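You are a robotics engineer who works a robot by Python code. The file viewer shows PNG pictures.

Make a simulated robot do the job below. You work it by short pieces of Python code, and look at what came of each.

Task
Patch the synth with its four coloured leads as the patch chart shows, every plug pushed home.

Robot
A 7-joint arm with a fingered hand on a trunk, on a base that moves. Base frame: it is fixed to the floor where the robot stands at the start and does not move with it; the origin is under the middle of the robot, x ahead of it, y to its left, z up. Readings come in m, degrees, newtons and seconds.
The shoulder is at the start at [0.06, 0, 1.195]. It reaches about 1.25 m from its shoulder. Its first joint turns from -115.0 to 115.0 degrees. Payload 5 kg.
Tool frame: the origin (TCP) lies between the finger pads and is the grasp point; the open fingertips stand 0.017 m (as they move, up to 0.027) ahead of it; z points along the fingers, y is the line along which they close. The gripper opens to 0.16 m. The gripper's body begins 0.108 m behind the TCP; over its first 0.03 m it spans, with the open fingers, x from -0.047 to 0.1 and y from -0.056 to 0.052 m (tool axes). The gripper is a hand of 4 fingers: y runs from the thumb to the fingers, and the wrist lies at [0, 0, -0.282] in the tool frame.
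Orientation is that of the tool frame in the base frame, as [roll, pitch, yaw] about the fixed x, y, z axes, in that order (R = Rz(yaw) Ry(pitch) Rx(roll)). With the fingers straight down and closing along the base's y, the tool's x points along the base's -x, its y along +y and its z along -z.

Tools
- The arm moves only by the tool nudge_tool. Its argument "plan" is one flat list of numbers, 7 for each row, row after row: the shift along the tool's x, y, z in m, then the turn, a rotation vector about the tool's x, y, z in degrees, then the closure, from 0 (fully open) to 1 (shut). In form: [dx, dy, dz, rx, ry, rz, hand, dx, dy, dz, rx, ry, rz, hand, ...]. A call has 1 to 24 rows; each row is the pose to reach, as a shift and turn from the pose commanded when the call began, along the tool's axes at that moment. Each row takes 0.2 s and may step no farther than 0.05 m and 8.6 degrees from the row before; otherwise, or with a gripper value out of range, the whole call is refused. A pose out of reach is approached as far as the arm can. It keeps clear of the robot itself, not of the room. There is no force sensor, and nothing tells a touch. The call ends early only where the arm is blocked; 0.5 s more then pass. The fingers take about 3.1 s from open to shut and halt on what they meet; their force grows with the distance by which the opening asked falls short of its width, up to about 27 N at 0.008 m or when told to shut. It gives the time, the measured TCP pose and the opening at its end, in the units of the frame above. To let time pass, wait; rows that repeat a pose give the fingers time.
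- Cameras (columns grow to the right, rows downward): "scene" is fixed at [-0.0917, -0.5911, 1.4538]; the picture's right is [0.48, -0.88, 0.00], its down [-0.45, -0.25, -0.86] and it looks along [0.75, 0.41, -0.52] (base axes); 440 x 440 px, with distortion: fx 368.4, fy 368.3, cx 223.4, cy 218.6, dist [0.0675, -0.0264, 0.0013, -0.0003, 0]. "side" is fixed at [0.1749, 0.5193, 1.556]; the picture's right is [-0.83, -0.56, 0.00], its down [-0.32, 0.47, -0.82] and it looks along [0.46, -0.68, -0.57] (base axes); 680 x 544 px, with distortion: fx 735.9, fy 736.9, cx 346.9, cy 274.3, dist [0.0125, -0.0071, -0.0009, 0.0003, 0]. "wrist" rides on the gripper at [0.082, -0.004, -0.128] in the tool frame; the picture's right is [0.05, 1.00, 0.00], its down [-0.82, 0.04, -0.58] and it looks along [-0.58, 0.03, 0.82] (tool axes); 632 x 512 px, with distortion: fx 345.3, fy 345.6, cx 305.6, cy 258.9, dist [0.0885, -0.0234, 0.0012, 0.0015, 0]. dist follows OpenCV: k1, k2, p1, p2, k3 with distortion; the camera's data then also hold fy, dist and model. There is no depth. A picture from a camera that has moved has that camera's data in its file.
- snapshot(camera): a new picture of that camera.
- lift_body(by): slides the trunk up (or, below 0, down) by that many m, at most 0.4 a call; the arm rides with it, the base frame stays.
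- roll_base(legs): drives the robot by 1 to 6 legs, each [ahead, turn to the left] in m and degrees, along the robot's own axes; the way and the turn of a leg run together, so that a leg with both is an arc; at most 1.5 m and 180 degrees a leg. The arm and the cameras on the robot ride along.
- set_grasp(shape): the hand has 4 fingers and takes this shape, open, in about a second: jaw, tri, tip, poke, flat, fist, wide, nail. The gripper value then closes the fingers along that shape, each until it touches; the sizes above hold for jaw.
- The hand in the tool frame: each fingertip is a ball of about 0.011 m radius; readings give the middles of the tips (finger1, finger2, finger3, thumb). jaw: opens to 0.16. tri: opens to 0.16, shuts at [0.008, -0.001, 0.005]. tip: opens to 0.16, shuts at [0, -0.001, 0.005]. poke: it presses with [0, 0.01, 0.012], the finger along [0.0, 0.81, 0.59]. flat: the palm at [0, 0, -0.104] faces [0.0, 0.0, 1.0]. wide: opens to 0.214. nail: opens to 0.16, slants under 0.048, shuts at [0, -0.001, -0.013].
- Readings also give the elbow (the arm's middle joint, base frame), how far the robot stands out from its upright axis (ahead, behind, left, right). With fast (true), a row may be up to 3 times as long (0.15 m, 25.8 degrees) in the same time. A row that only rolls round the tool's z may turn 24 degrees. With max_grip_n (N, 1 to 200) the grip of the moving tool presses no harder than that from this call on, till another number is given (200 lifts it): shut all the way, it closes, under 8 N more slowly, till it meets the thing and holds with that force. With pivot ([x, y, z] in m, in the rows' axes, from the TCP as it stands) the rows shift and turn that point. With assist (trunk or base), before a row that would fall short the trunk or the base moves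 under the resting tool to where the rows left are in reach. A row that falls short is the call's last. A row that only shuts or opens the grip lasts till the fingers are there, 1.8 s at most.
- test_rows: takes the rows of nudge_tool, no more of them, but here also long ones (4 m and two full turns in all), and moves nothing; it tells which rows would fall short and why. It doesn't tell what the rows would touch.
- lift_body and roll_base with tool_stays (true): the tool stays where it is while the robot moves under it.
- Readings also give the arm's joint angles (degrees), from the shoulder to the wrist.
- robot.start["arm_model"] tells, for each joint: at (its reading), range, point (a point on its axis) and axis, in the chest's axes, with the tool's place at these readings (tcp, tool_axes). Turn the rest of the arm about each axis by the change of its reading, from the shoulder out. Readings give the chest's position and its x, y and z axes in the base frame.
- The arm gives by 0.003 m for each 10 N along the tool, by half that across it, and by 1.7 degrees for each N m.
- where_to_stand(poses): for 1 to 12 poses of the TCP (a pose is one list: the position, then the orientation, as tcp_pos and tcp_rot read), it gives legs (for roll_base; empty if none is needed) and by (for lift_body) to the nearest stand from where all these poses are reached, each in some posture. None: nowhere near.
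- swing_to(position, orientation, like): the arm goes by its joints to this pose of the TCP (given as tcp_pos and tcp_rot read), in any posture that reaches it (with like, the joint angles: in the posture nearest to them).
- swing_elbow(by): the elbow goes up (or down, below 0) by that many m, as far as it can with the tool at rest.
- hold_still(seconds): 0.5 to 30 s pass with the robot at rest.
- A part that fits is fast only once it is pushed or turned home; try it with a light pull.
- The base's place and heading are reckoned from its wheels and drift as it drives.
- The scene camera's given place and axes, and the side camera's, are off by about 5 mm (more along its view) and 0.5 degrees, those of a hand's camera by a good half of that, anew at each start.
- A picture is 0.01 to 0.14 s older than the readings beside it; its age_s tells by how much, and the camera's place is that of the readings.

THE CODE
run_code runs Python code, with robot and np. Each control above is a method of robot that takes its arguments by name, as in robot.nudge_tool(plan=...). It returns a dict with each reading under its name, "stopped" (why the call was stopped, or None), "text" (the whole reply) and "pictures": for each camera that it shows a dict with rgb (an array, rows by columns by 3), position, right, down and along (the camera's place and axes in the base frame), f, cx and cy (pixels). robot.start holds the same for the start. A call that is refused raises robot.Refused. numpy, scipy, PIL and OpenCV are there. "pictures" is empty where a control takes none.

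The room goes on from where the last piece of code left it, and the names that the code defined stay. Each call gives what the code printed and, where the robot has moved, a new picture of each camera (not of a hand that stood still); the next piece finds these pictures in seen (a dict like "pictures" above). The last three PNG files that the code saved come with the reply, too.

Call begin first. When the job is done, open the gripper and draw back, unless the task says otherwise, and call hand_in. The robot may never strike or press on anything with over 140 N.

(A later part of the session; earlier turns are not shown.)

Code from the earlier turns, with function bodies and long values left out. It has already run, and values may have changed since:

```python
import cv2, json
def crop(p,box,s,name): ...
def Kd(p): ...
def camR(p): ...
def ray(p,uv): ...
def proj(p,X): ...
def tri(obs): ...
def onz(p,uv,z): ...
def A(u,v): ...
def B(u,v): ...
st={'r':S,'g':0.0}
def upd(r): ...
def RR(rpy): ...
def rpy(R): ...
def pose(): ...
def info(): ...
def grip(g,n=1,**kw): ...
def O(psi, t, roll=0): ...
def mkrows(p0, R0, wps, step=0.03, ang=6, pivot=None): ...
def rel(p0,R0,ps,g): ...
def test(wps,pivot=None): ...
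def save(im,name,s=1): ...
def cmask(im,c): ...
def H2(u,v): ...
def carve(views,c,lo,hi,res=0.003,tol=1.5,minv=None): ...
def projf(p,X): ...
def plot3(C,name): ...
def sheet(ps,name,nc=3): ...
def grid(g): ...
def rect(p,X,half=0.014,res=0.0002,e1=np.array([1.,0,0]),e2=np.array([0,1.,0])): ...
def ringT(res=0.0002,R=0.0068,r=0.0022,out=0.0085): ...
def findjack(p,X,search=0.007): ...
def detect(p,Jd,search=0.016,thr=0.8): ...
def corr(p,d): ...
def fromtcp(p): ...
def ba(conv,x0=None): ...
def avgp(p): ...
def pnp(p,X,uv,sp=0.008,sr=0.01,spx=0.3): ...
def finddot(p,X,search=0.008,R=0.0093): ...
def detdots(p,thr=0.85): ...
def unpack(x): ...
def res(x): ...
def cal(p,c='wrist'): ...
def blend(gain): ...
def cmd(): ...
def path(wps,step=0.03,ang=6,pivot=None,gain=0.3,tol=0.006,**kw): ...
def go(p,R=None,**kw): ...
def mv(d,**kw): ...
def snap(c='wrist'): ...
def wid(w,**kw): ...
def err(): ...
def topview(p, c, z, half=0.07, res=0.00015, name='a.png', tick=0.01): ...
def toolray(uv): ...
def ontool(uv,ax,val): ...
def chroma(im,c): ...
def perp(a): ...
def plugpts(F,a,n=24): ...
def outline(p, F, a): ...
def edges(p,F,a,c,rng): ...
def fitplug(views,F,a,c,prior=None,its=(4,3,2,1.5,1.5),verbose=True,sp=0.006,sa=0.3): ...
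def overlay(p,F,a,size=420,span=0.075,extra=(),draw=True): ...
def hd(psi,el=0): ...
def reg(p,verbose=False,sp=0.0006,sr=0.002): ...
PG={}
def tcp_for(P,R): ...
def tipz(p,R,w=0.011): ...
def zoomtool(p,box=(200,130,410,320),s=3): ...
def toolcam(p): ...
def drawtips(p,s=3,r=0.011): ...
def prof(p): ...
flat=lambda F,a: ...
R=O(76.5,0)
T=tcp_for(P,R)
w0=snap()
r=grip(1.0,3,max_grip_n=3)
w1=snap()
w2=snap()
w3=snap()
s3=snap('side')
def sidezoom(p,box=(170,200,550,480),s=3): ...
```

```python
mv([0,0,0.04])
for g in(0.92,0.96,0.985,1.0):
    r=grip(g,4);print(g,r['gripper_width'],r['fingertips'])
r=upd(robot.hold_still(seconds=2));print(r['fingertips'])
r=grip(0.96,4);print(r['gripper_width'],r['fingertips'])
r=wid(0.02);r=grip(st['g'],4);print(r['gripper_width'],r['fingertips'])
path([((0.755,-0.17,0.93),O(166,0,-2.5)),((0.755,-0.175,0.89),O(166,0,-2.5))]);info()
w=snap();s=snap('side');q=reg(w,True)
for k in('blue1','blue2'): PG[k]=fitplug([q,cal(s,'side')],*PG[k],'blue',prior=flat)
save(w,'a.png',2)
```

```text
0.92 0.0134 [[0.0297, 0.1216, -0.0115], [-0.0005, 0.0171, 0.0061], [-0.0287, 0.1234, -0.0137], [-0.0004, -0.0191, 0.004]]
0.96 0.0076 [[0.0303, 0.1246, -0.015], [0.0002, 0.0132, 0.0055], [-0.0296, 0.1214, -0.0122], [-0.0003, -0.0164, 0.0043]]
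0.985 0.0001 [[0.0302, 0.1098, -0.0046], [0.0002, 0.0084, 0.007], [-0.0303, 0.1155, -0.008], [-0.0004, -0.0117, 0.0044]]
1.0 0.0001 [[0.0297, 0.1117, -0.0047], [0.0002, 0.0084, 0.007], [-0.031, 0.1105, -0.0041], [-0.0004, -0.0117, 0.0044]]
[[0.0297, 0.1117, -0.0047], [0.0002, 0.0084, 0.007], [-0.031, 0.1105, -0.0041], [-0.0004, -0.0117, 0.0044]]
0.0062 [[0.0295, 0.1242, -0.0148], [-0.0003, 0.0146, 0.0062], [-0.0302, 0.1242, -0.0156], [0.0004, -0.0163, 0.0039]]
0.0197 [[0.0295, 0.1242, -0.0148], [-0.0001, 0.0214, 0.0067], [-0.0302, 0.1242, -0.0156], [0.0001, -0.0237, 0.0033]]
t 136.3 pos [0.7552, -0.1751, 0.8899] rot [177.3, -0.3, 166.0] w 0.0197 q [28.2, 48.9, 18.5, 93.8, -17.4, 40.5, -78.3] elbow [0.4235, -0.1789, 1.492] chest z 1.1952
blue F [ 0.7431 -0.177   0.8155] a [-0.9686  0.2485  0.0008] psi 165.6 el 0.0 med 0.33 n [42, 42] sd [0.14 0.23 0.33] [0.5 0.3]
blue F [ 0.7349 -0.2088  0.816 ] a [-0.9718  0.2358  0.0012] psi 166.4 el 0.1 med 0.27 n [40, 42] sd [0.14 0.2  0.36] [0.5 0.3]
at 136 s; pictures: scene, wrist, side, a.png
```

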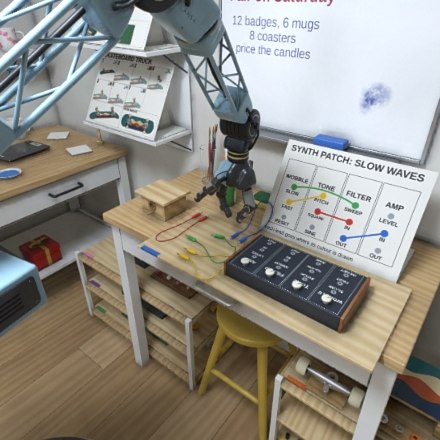

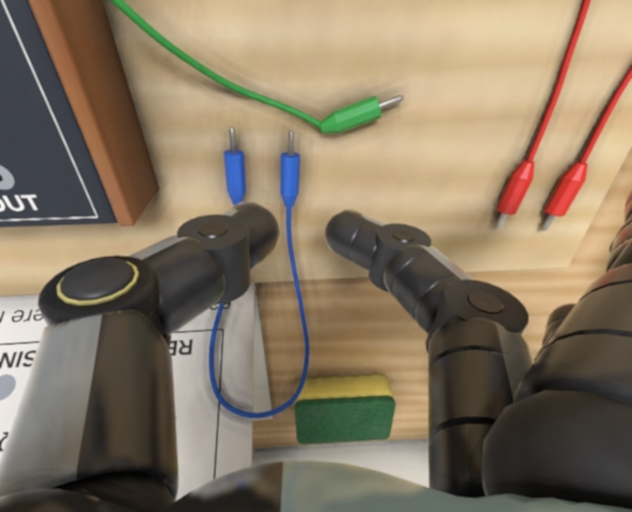

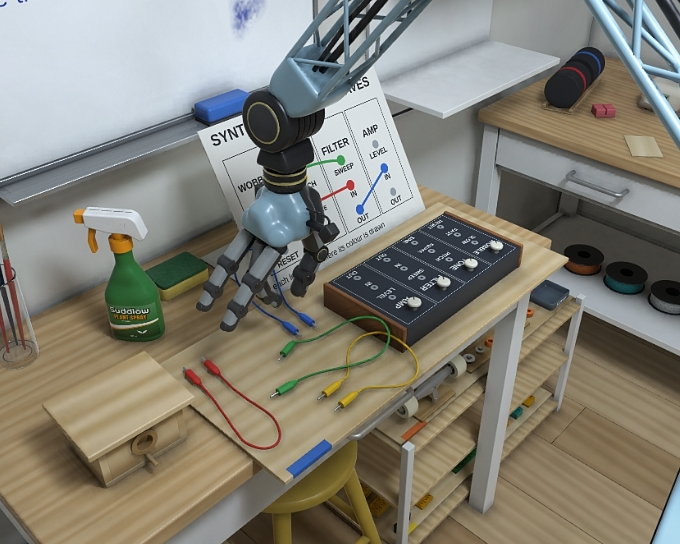

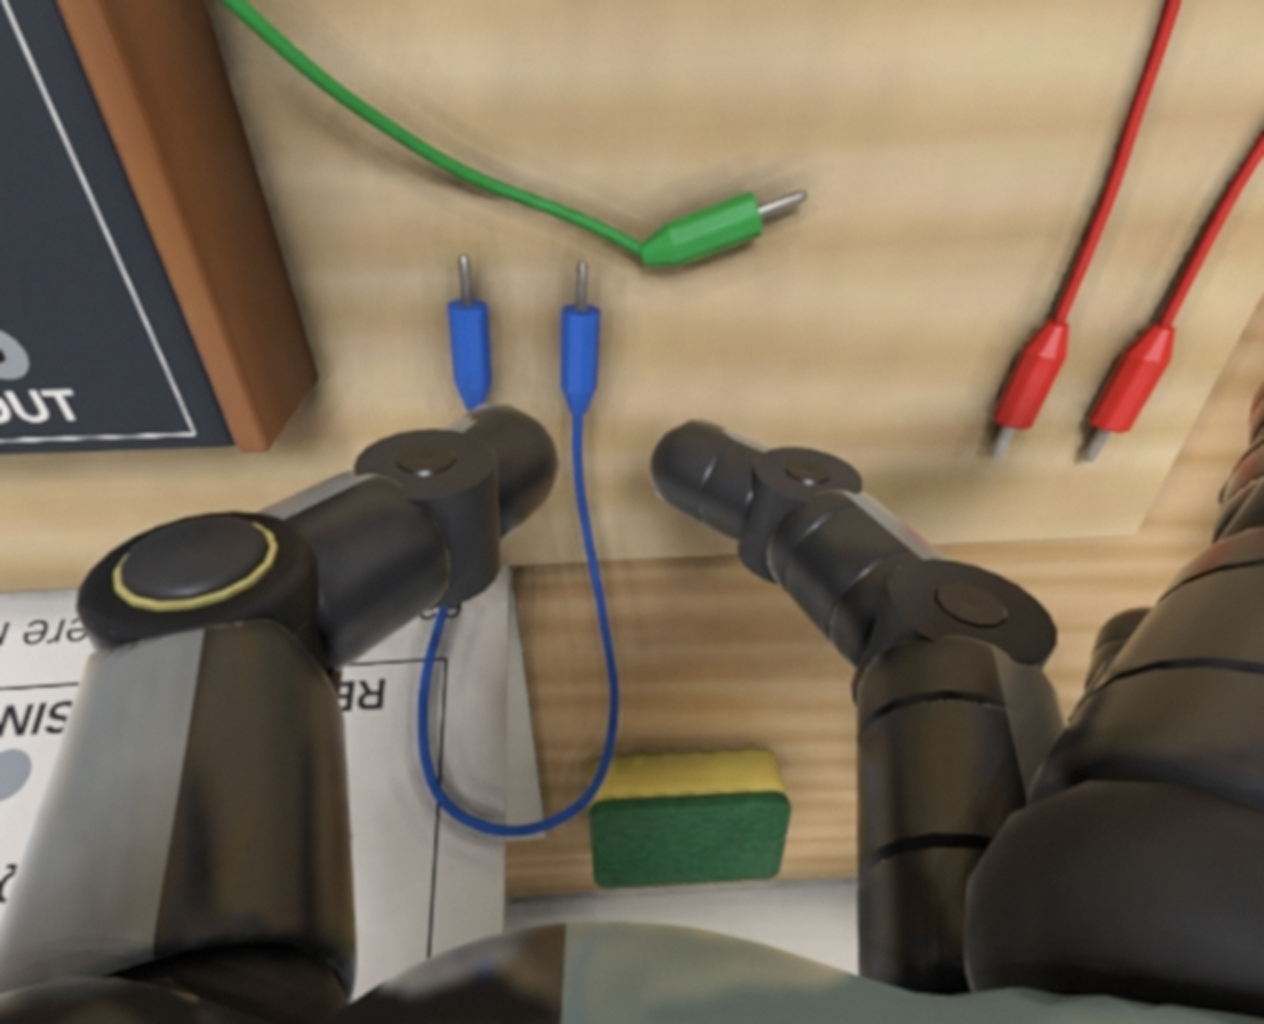

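```python
F,a=PG['blue1'];R=O(166,0,-2.0);P=F-a*0.012
T=tcp_for(P,R)+R[:,1]*0.003;T[2]=0.845;go(T,R,step=0.01);T[2]=0.8288;go(T,R,step=0.004,gain=0);print(err());w0=snap()
r=grip(1.0,3,max_grip_n=3);print(r['gripper_width'],r['fingertips'],err());w1=snap()
R2=O(190,0,-2.0);T2=np.array([0.772,-0.125,0.8288])
path([((T+T2)/2+[0.004,0,0],O(180,0,-2)),(T2,R2)],step=0.005,ang=3,gain=0);print(err(),st['r']['fingertips']);w2=snap()
wid(0.02);mv([0,0,0.05],step=0.01);w3=snap()
sheet([zoomtool(x) for x in(w0,w1,w2)],'a.png',3);save(w3,'b.png',2)
```

```text
(array([ 0.4771, -1.2501, -0.5   ]), array([ 0.2911, -0.0726,  0.    ]))
0.0028 [[0.0299, 0.112, -0.0053], [0.0006, 0.0124, 0.007], [-0.0313, 0.1127, -0.005], [-0.0003, -0.0148, 0.0044]] (array([ 0.5771, -1.3501, -0.6   ]), array([ 0.2911, -0.0726,  0.    ]))
(array([ 0.8, -1. ,  1.1]), array([ 0.0641,  0.2142, -0.2002])) [[0.0299, 0.112, -0.0053], [0.0, 0.0115, 0.0057], [-0.0292, 0.1096, -0.0045], [-0.0003, -0.0148, 0.0044]]
at 147 s; pictures: scene, wrist, side, a.png, b.png
```

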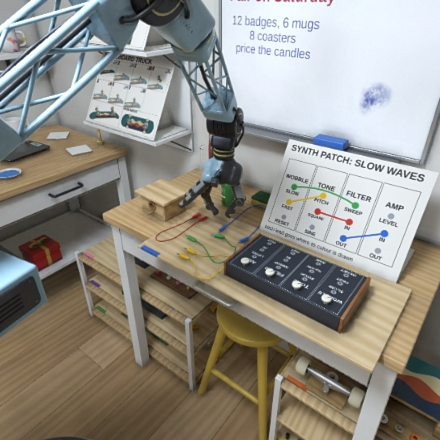

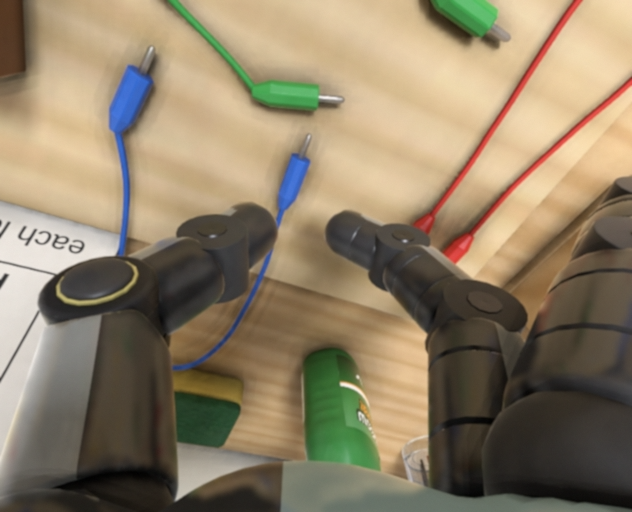

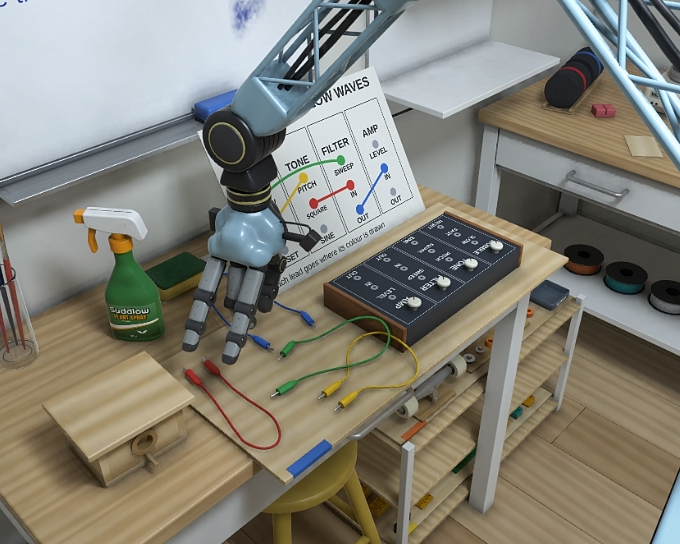

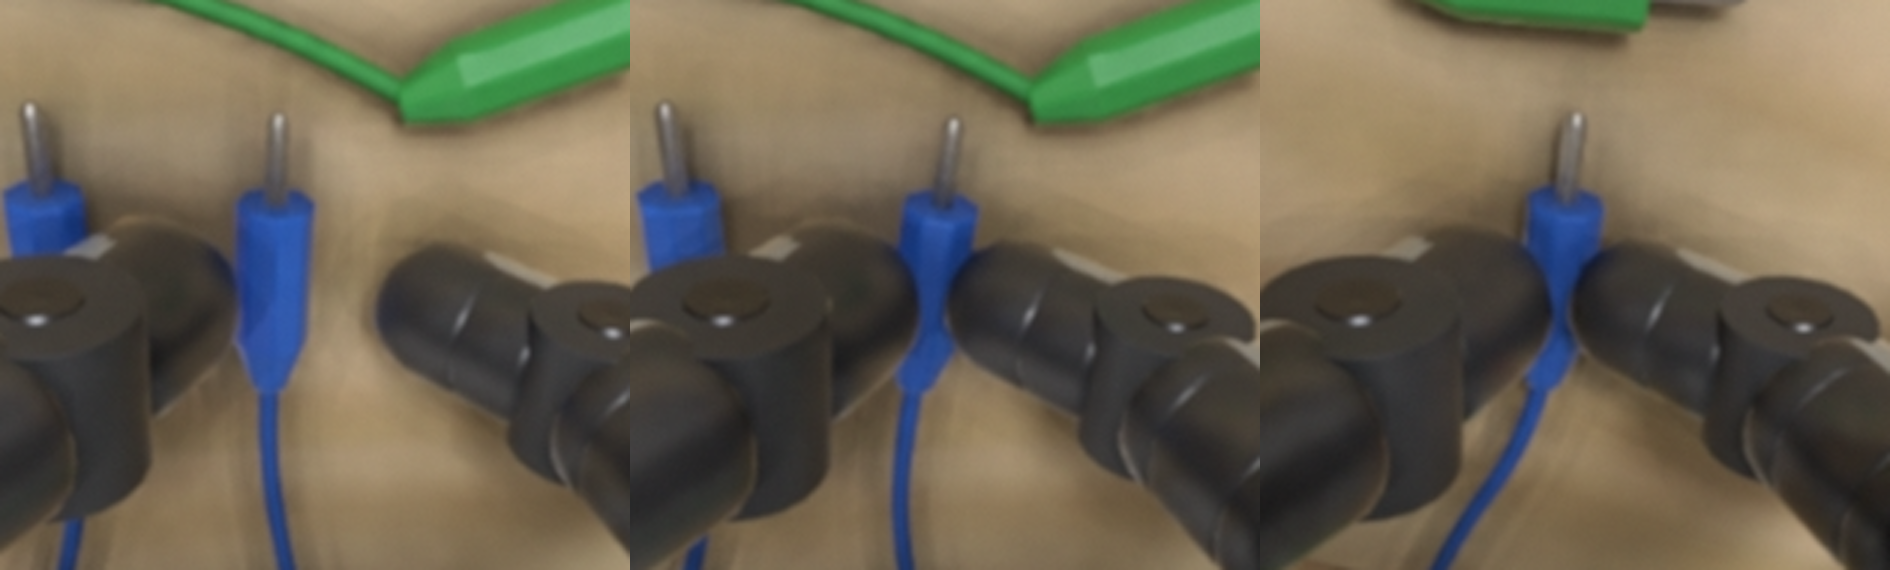

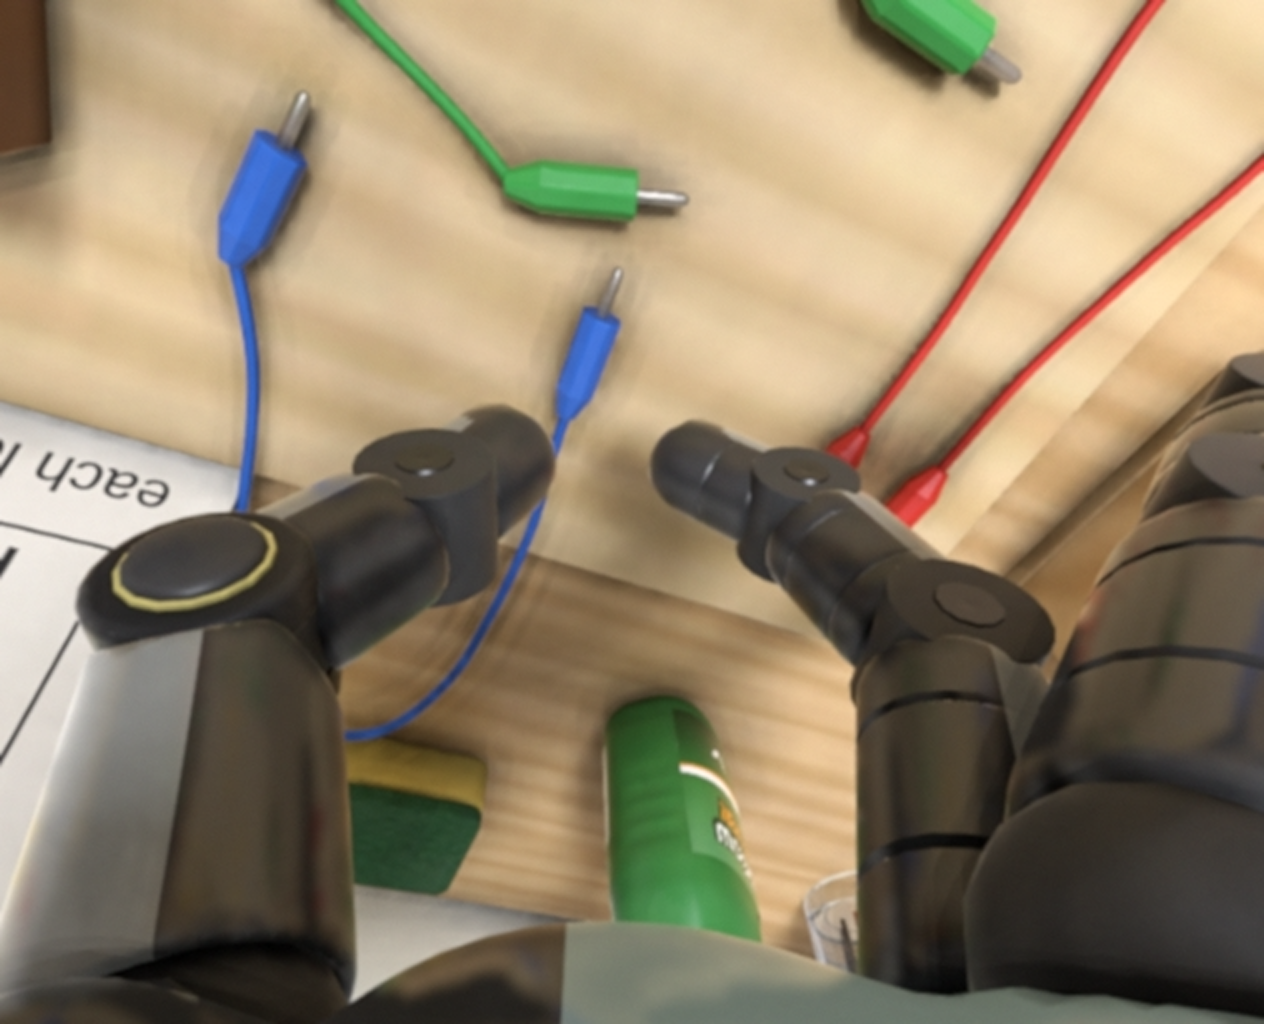

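```python
s=snap('side');q=cal(w3)
X=onz(q,H2(601,315),0.8147);Xr=onz(q,H2(567,418),0.8147);a=(X-Xr)/np.linalg.norm(X-Xr)
PG['blue1']=F,a=fitplug([q,cal(s,'side')],X,a,'blue',prior=flat)
psi=np.degrees(np.arctan2(a[1],a[0]))%360
upd(robot.set_grasp(shape='nail'));st['g']=0.0;wid(0.045);wid(0.024);grip(st['g'],3);print(st['r']['fingertips'])
R=O(psi,0,-3.5);P=F-a*0.014
PN=np.array([0,-0.001,-0.007])
T=P-R@PN;T[2]=0.83;go(T,R,step=0.01);print(err())
w=snap();save(w,'a.png',2)
```

```text
blue F [ 0.758  -0.1264  0.8147] a [-0.9897  0.1433  0.0001] psi 171.8 el 0.0 med 0.24 n [42, 40] sd [0.11 0.2  0.1 ] [0.5 0.3]
[[0.0297, 0.1248, -0.0146], [0.0004, 0.023, -0.0117], [-0.0302, 0.123, -0.0127], [-0.0005, -0.0249, -0.0141]]
(array([ 0.5506, -0.3712, -0.7   ]), array([-0.0591,  0.0794, -0.1115]))
at 155 s; pictures: scene, wrist, side, a.png
```

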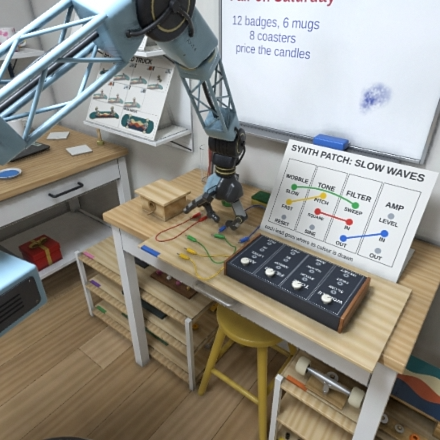

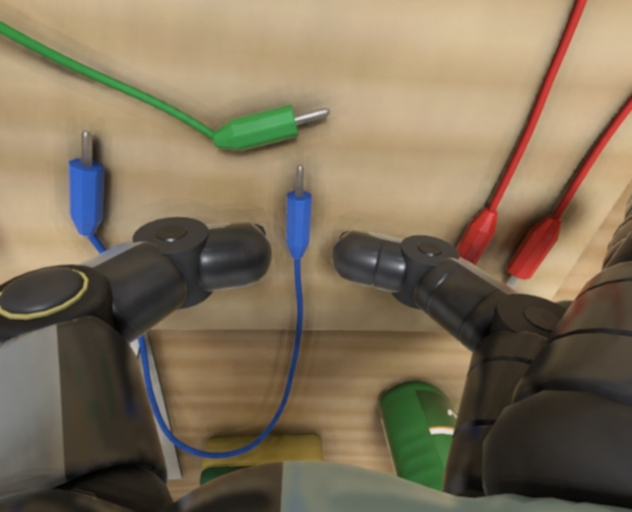

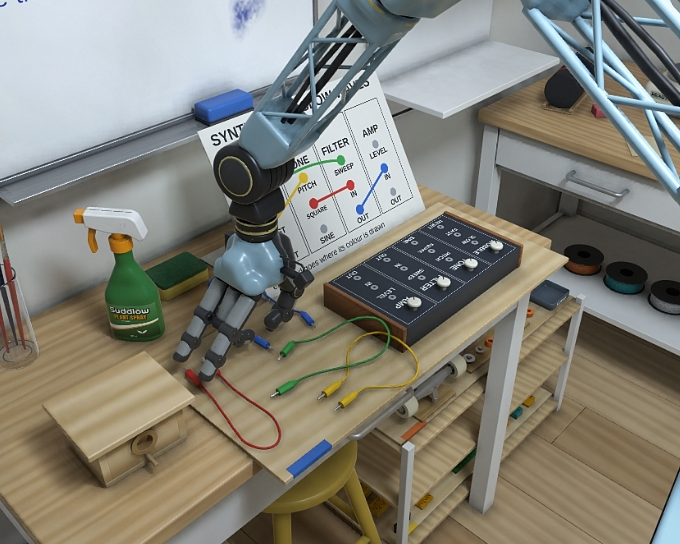

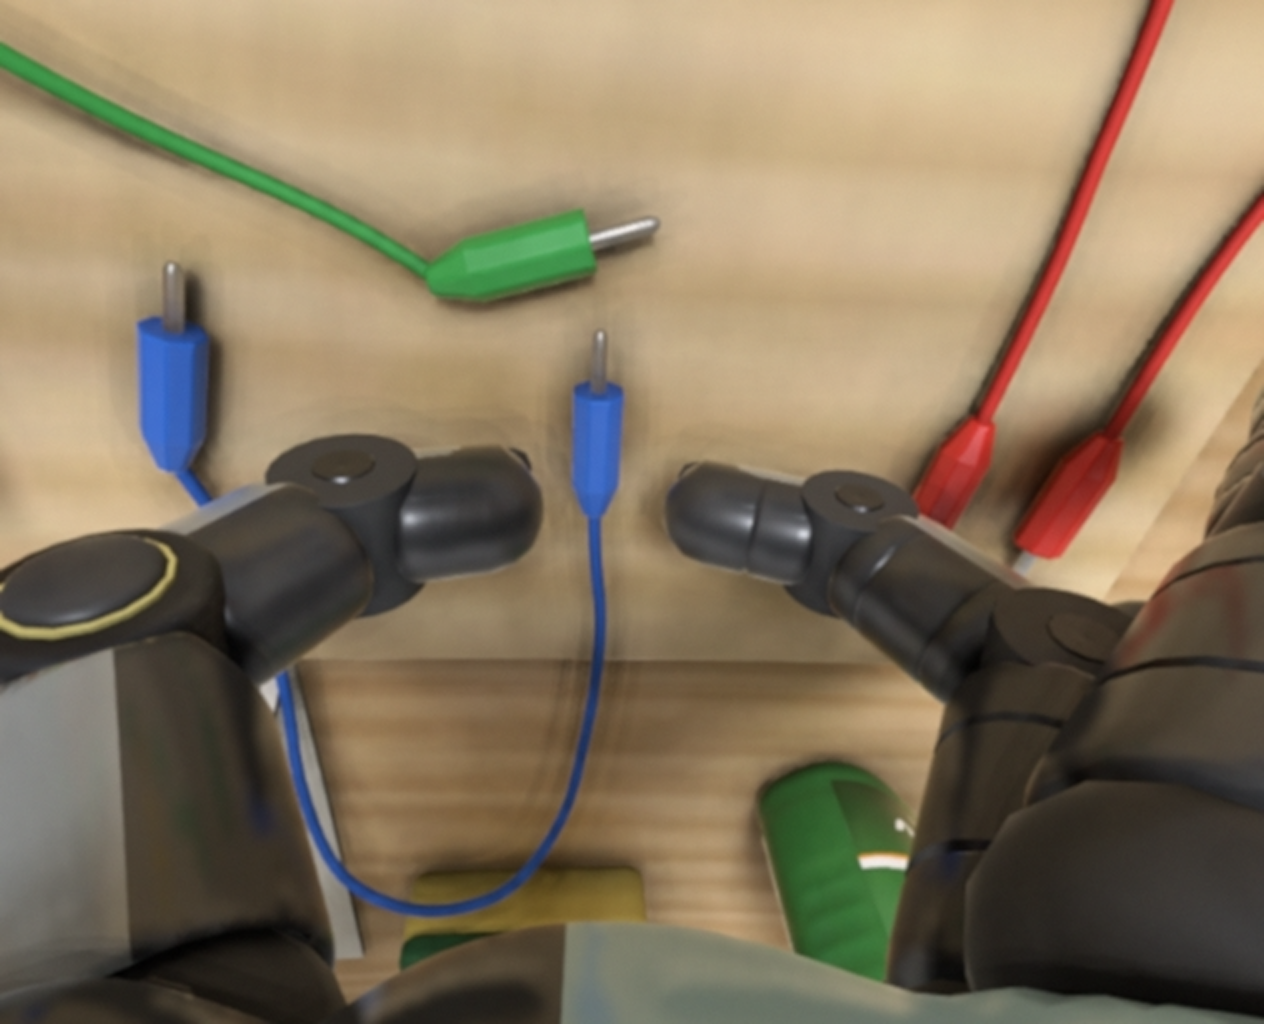

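```python
for z in(0.812,0.810,0.809,0.808):
    T[2]=z;go(T,R,step=0.005,gain=0);print(z,err()[0],st['r']['fingertips'])
w0=snap()
r=grip(0.975,4,max_grip_n=5);print(r['gripper_width'],r['fingertips'],err());w1=snap()
mv([0,0,0.016],step=0.006,gain=0);print(st['r']['gripper_width'],st['r']['fingertips'],err());w2=snap()
sheet([zoomtool(x) for x in(w0,w1,w2)],'a.png')
```

```text
0.812 [ 0.5865  1.0697 -0.3   ] [[0.0297, 0.1248, -0.0146], [0.0004, 0.023, -0.0117], [-0.0295, 0.1218, -0.0126], [-0.0005, -0.0249, -0.0141]]
0.81 [ 1.2865 -0.1303 -0.2   ] [[0.0297, 0.1248, -0.0146], [0.0004, 0.023, -0.0117], [-0.0307, 0.1219, -0.0126], [-0.0005, -0.0249, -0.0141]]
0.809 [ 0.1865 -0.6303 -0.1   ] [[0.0297, 0.1248, -0.0146], [0.0004, 0.023, -0.0117], [-0.0298, 0.122, -0.0142], [0.0007, -0.024, -0.014]]
0.808 [ 0.1865 -0.4303  0.9   ] [[0.0297, 0.1248, -0.0146], [0.0004, 0.023, -0.0117], [-0.03, 0.1219, -0.0131], [-0.0004, -0.0252, -0.0141]]
0.0055 [[0.0301, 0.105, -0.001], [0.0006, 0.0114, -0.0114], [-0.0296, 0.1179, -0.0092], [0.0002, -0.0166, -0.0153]] (array([1.2865, 0.8697, 1.4   ]), array([ 0.8622, -0.3266,  0.0421]))
0.0045 [[0.0294, 0.1016, 0.0004], [0.0006, 0.0114, -0.0114], [-0.0297, 0.1031, -0.0008], [0.0002, -0.0166, -0.0153]] (array([-0.1135,  0.7697, -1.2   ]), array([-0.0989,  0.0145, -0.1594]))
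at 163 s; pictures: scene, wrist, side, a.png
```

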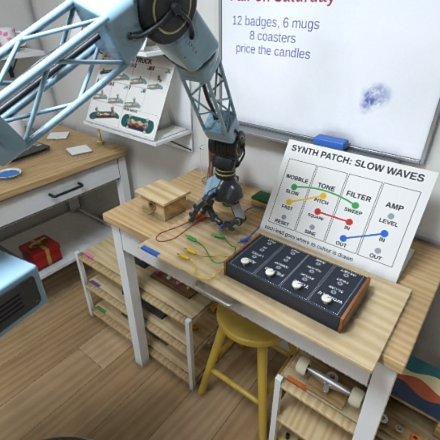

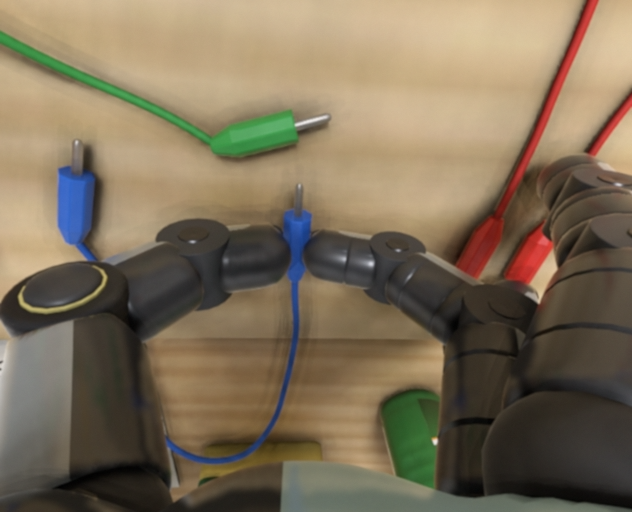

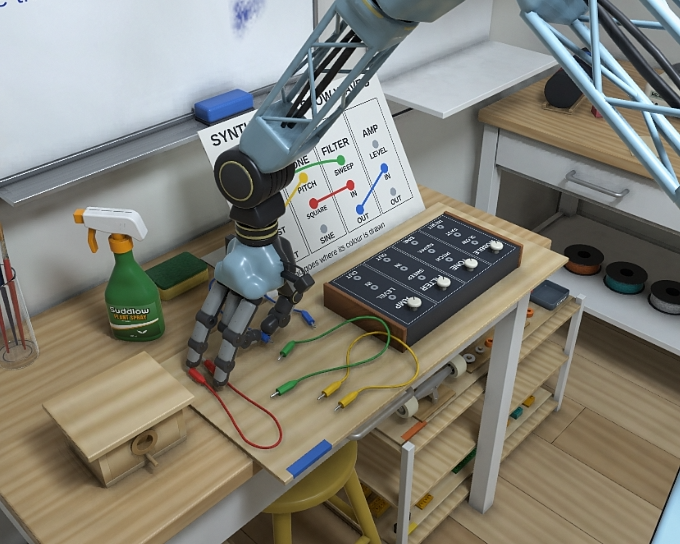

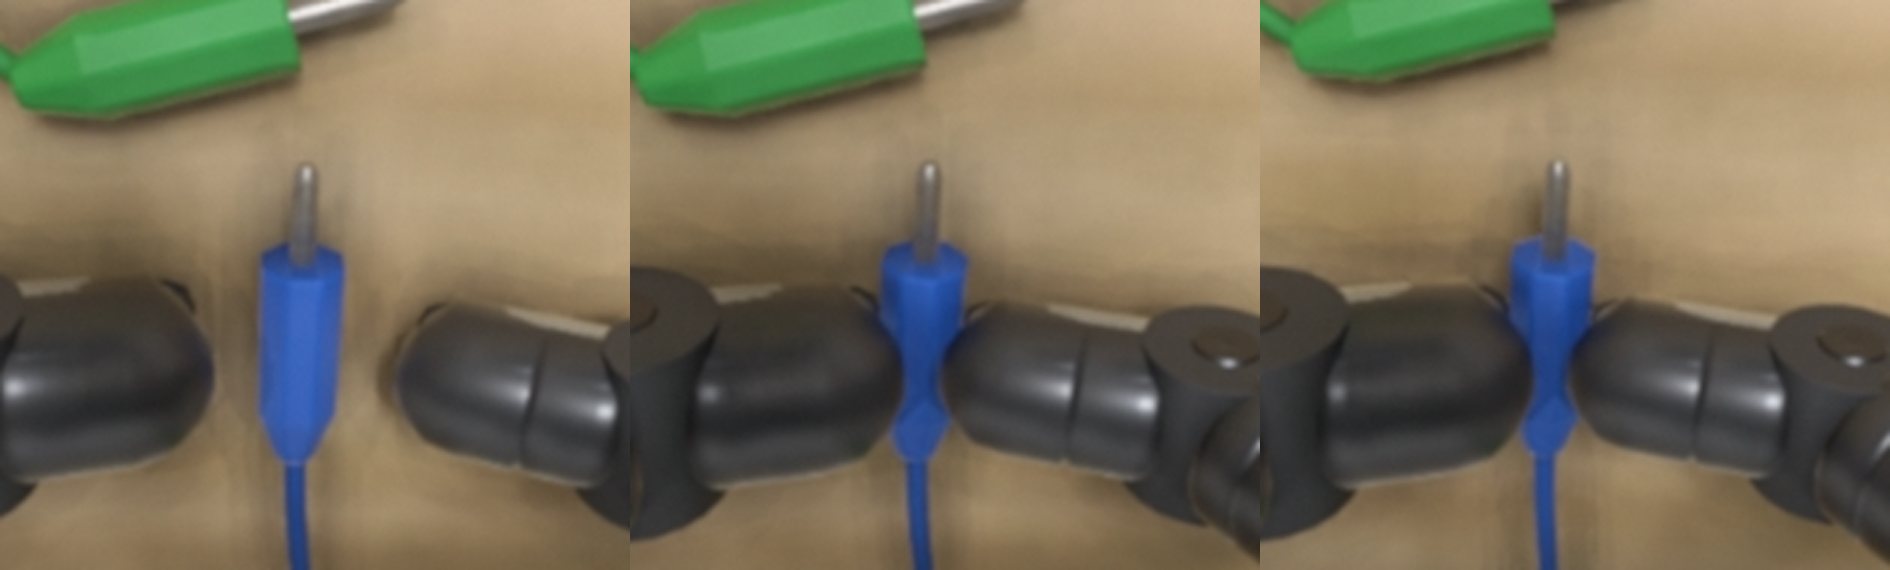

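```python
p0,R0=cmd()
path([(p0+[0,0,0.05],R0),((0.70,-0.10,0.96),O(172,0))],step=0.012);s1=snap('side');c1=snap('scene');w1=snap()
go((0.66,-0.09,1.08),step=0.012);s2=snap('side');c2=snap('scene');w2=snap();print(st['r']['gripper_width'])
sheet([sidezoom(s1,(130,150,450,480),2.5),sidezoom(s2,(130,150,450,480),2.5)],'a.png',2)
sheet([sidezoom(c1,(130,100,330,300),4),sidezoom(c2,(130,100,330,300),4)],'b.png',2)
```

```text
0.0038
at 170 s; pictures: scene, wrist, side, a.png, b.png
```

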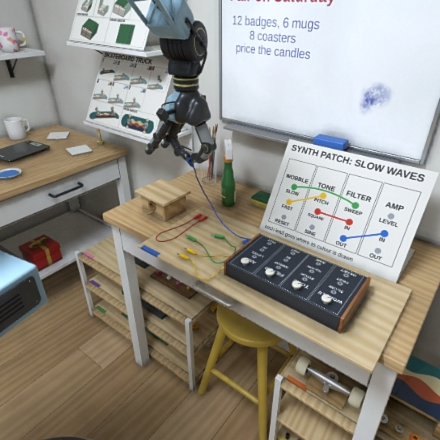

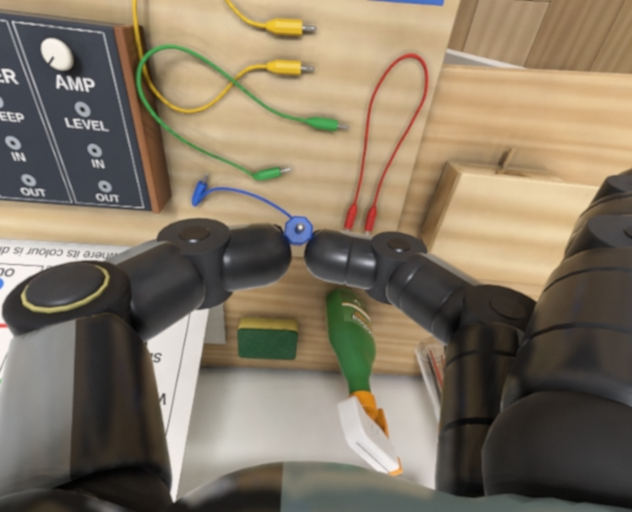

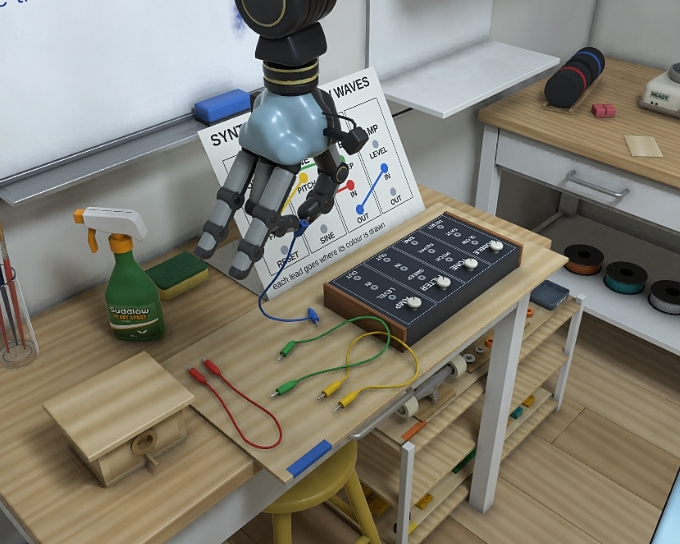

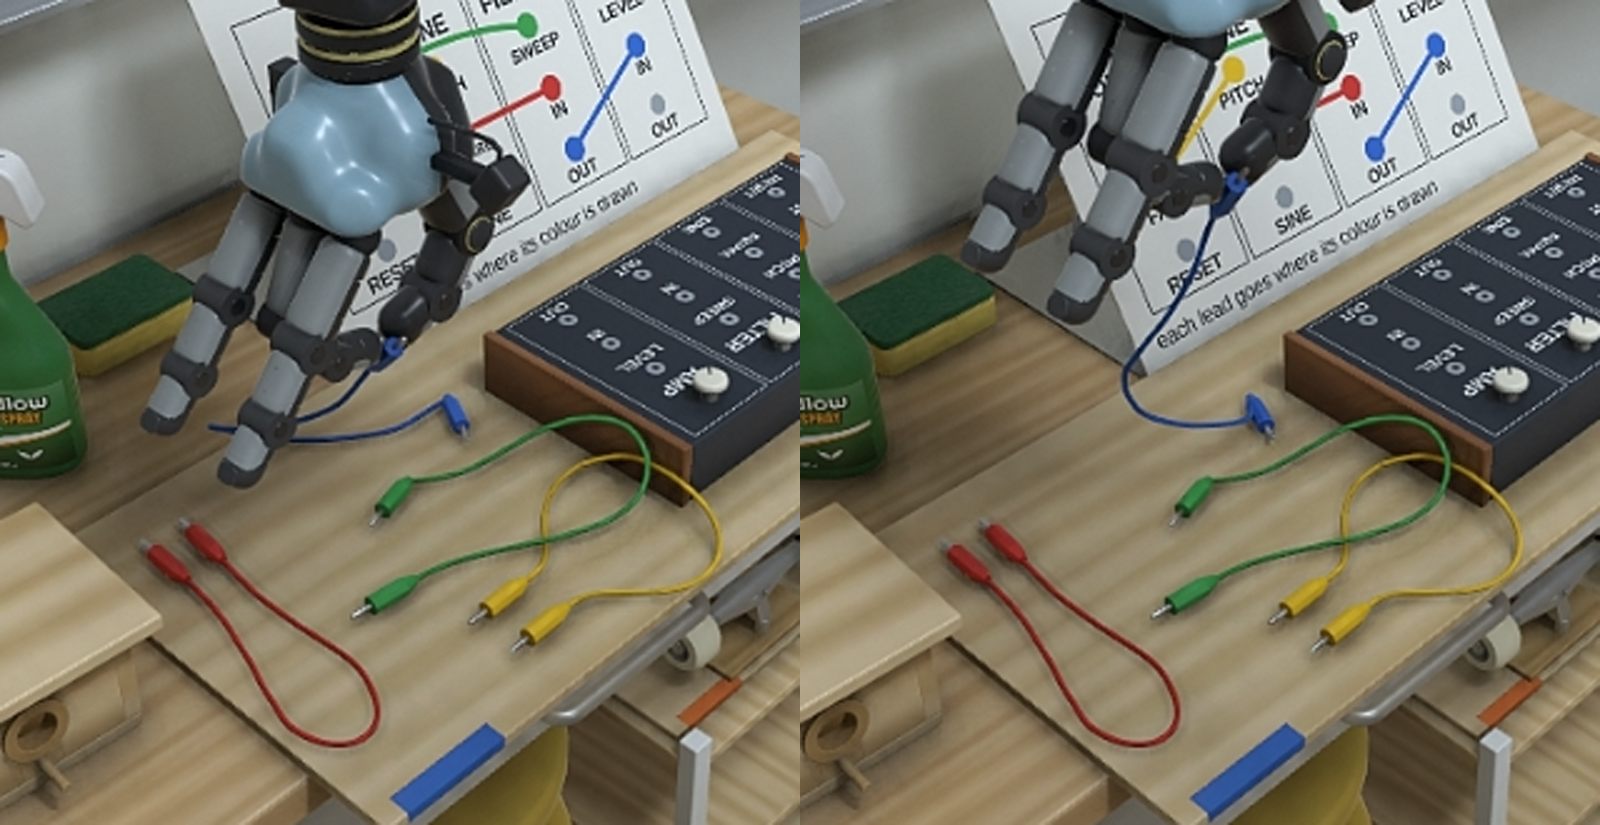

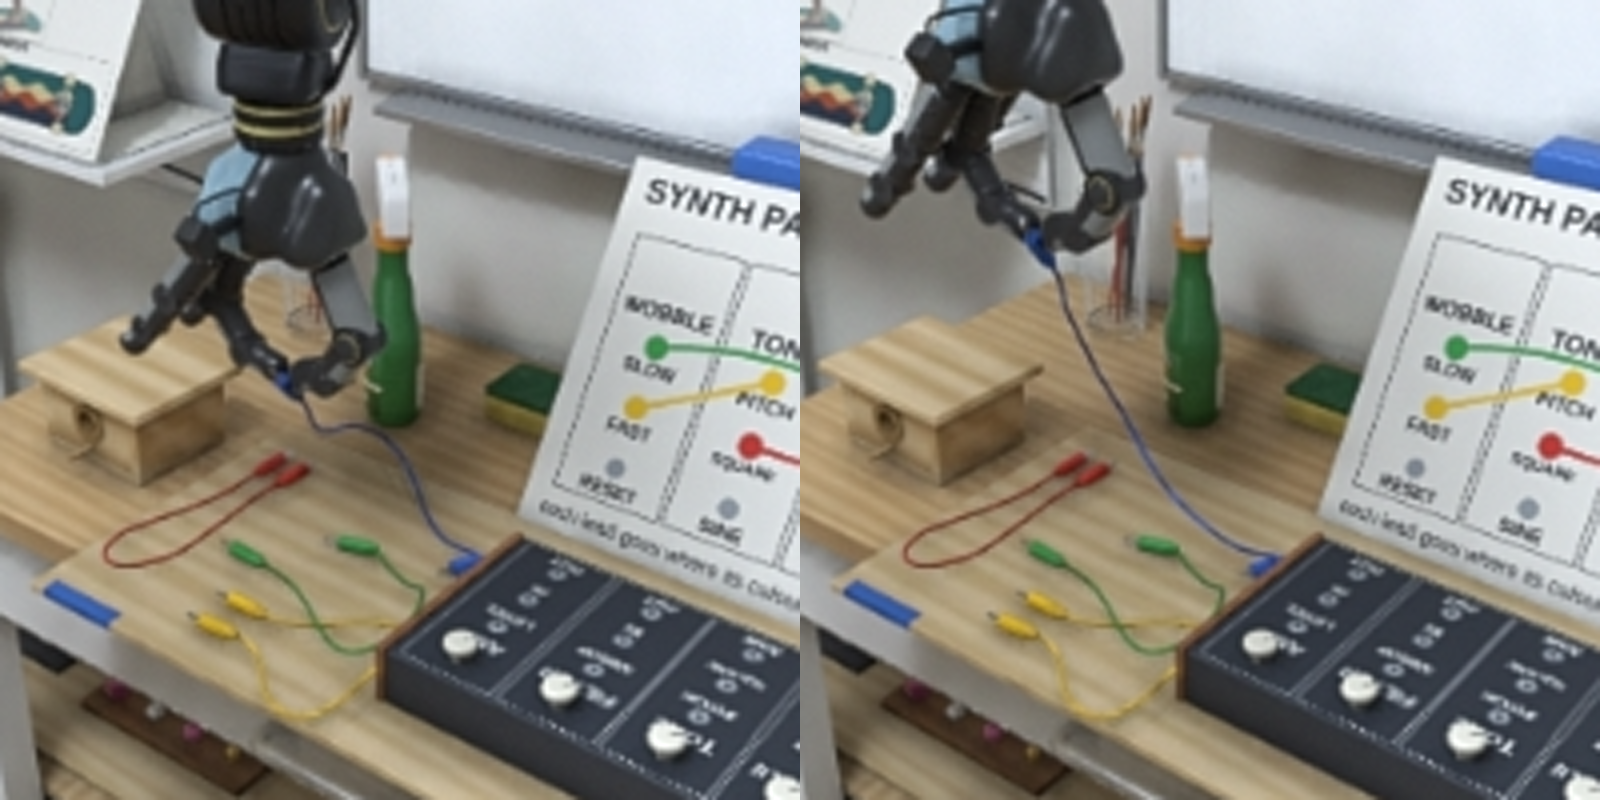

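```python
def toolrect(p,c='side',half=0.04,plane='xz'):
    q=cal(p,c);tp,tR=p['tcp'];return rect(q,tp+tR@np.array([0,0,-0.005]),half,0.00015,tR[:,2],tR[:,0])[0]
ZT=lambda p:zoomtool(p,(240,170,360,290),4)
ims=[ZT(w1),ZT(w2)]
p0,R0=cmd()
go(p0,O(172,-15),ang=5,gain=0);wa=snap();ims.append(ZT(wa))
upd(robot.hold_still(seconds=3));wb=snap();ims.append(ZT(wb))
go(p0,O(172,15),ang=5,gain=0);wc=snap();ims.append(ZT(wc))
upd(robot.hold_still(seconds=3));wd=snap();ims.append(ZT(wd))
print(st['r']['gripper_width'],st['r']['fingertips'])
sheet(ims,'a.png',3)
```

```text
0.0036 [[0.03, 0.1192, -0.0095], [-0.0001, 0.0107, -0.012], [-0.0293, 0.1195, -0.0101], [0.0004, -0.0166, -0.0144]]
at 181 s; pictures: scene, wrist, side, a.png
```

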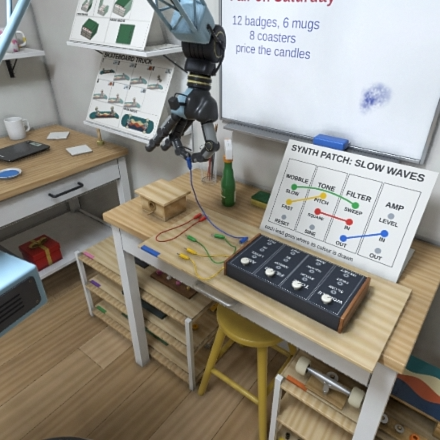

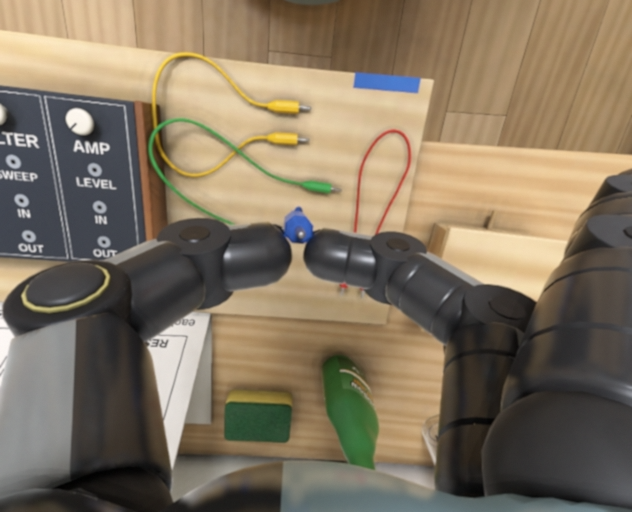

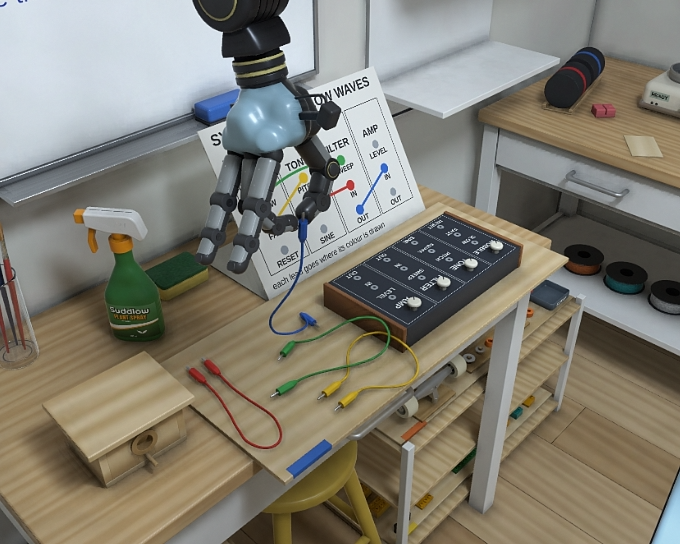

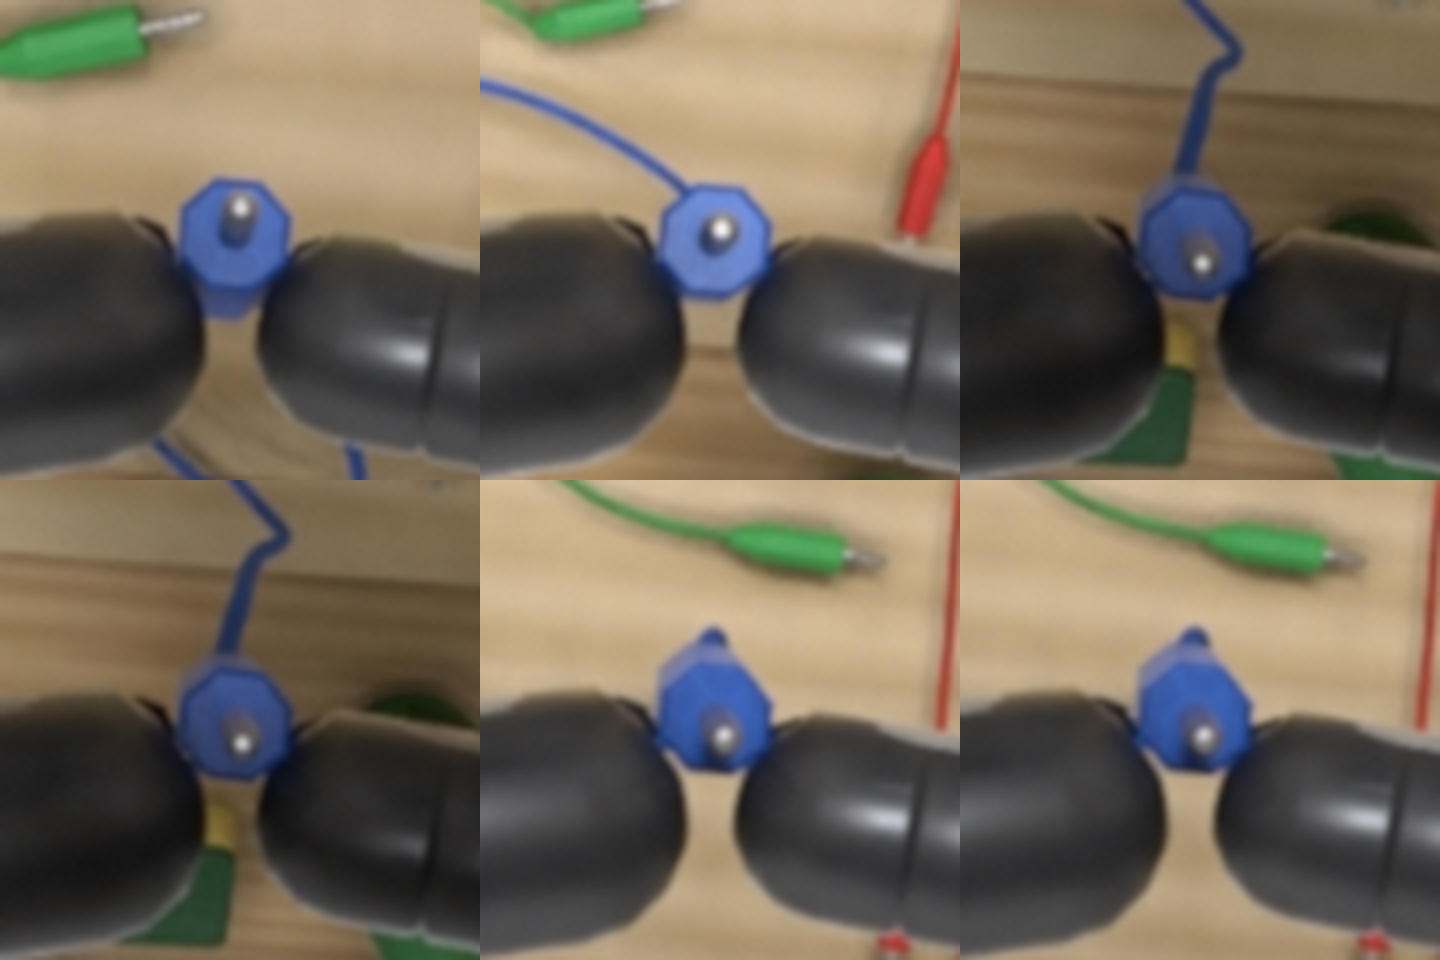

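```python
path([((0.62,-0.11,1.02),O(170,10)),((0.53,-0.125,0.91),O(168,15))],step=0.012,ang=3);s1=snap('side');w1=snap()
go((0.495,-0.125,0.85),O(168,25),step=0.008,ang=3);s2=snap('side');w2=snap();c2=snap('scene');print(st['r']['gripper_width']);info()
sheet([sidezoom(s1,(230,250,480,500),3),sidezoom(s2,(230,250,480,500),3),sidezoom(c2,(130,190,280,340),5)],'a.png',3)
sheet([w1,w2],'b.png',2)
```

```text
0.0034
t 187.8 pos [0.4947, -0.1249, 0.849] rot [179.7, -24.8, 168.4] w 0.0034 q [29.4, 45.4, 17.1, 116.6, -18.2, 46.2, -77.1] elbow [0.3999, -0.1765, 1.5149] chest z 1.1952
at 189 s; pictures: scene, wrist, side, b.png
```

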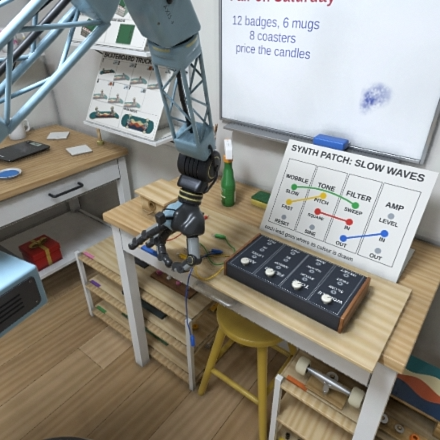

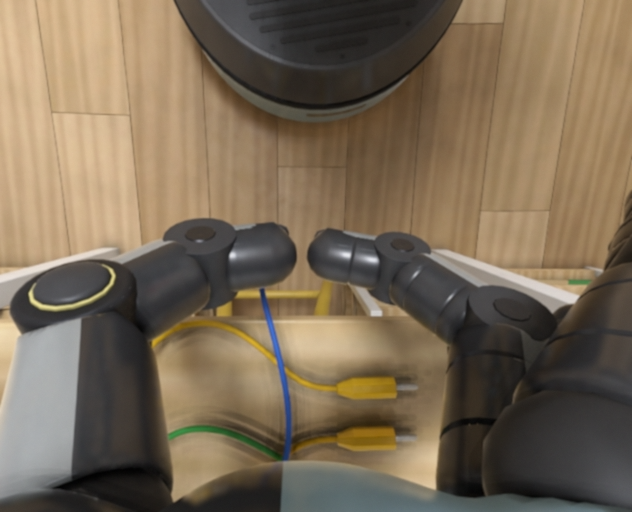

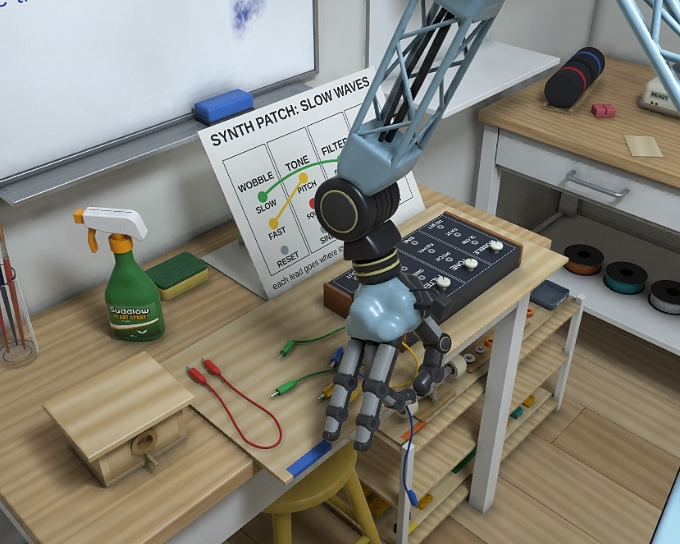

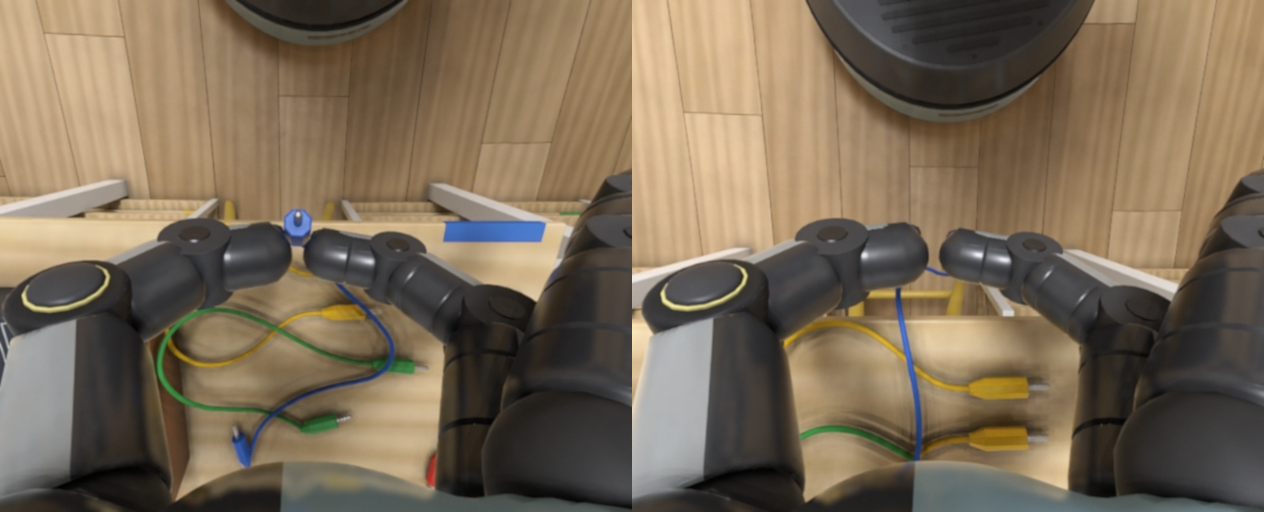

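```python
s3=snap('side');c3=snap('scene');w3=snap()
sheet([sidezoom(s3,(230,290,480,540),3),sidezoom(c3,(130,220,280,440),3.5)],'a.png',2)
save(w3,'b.png')
```

```text
at 194 s; pictures: a.png, b.png
```

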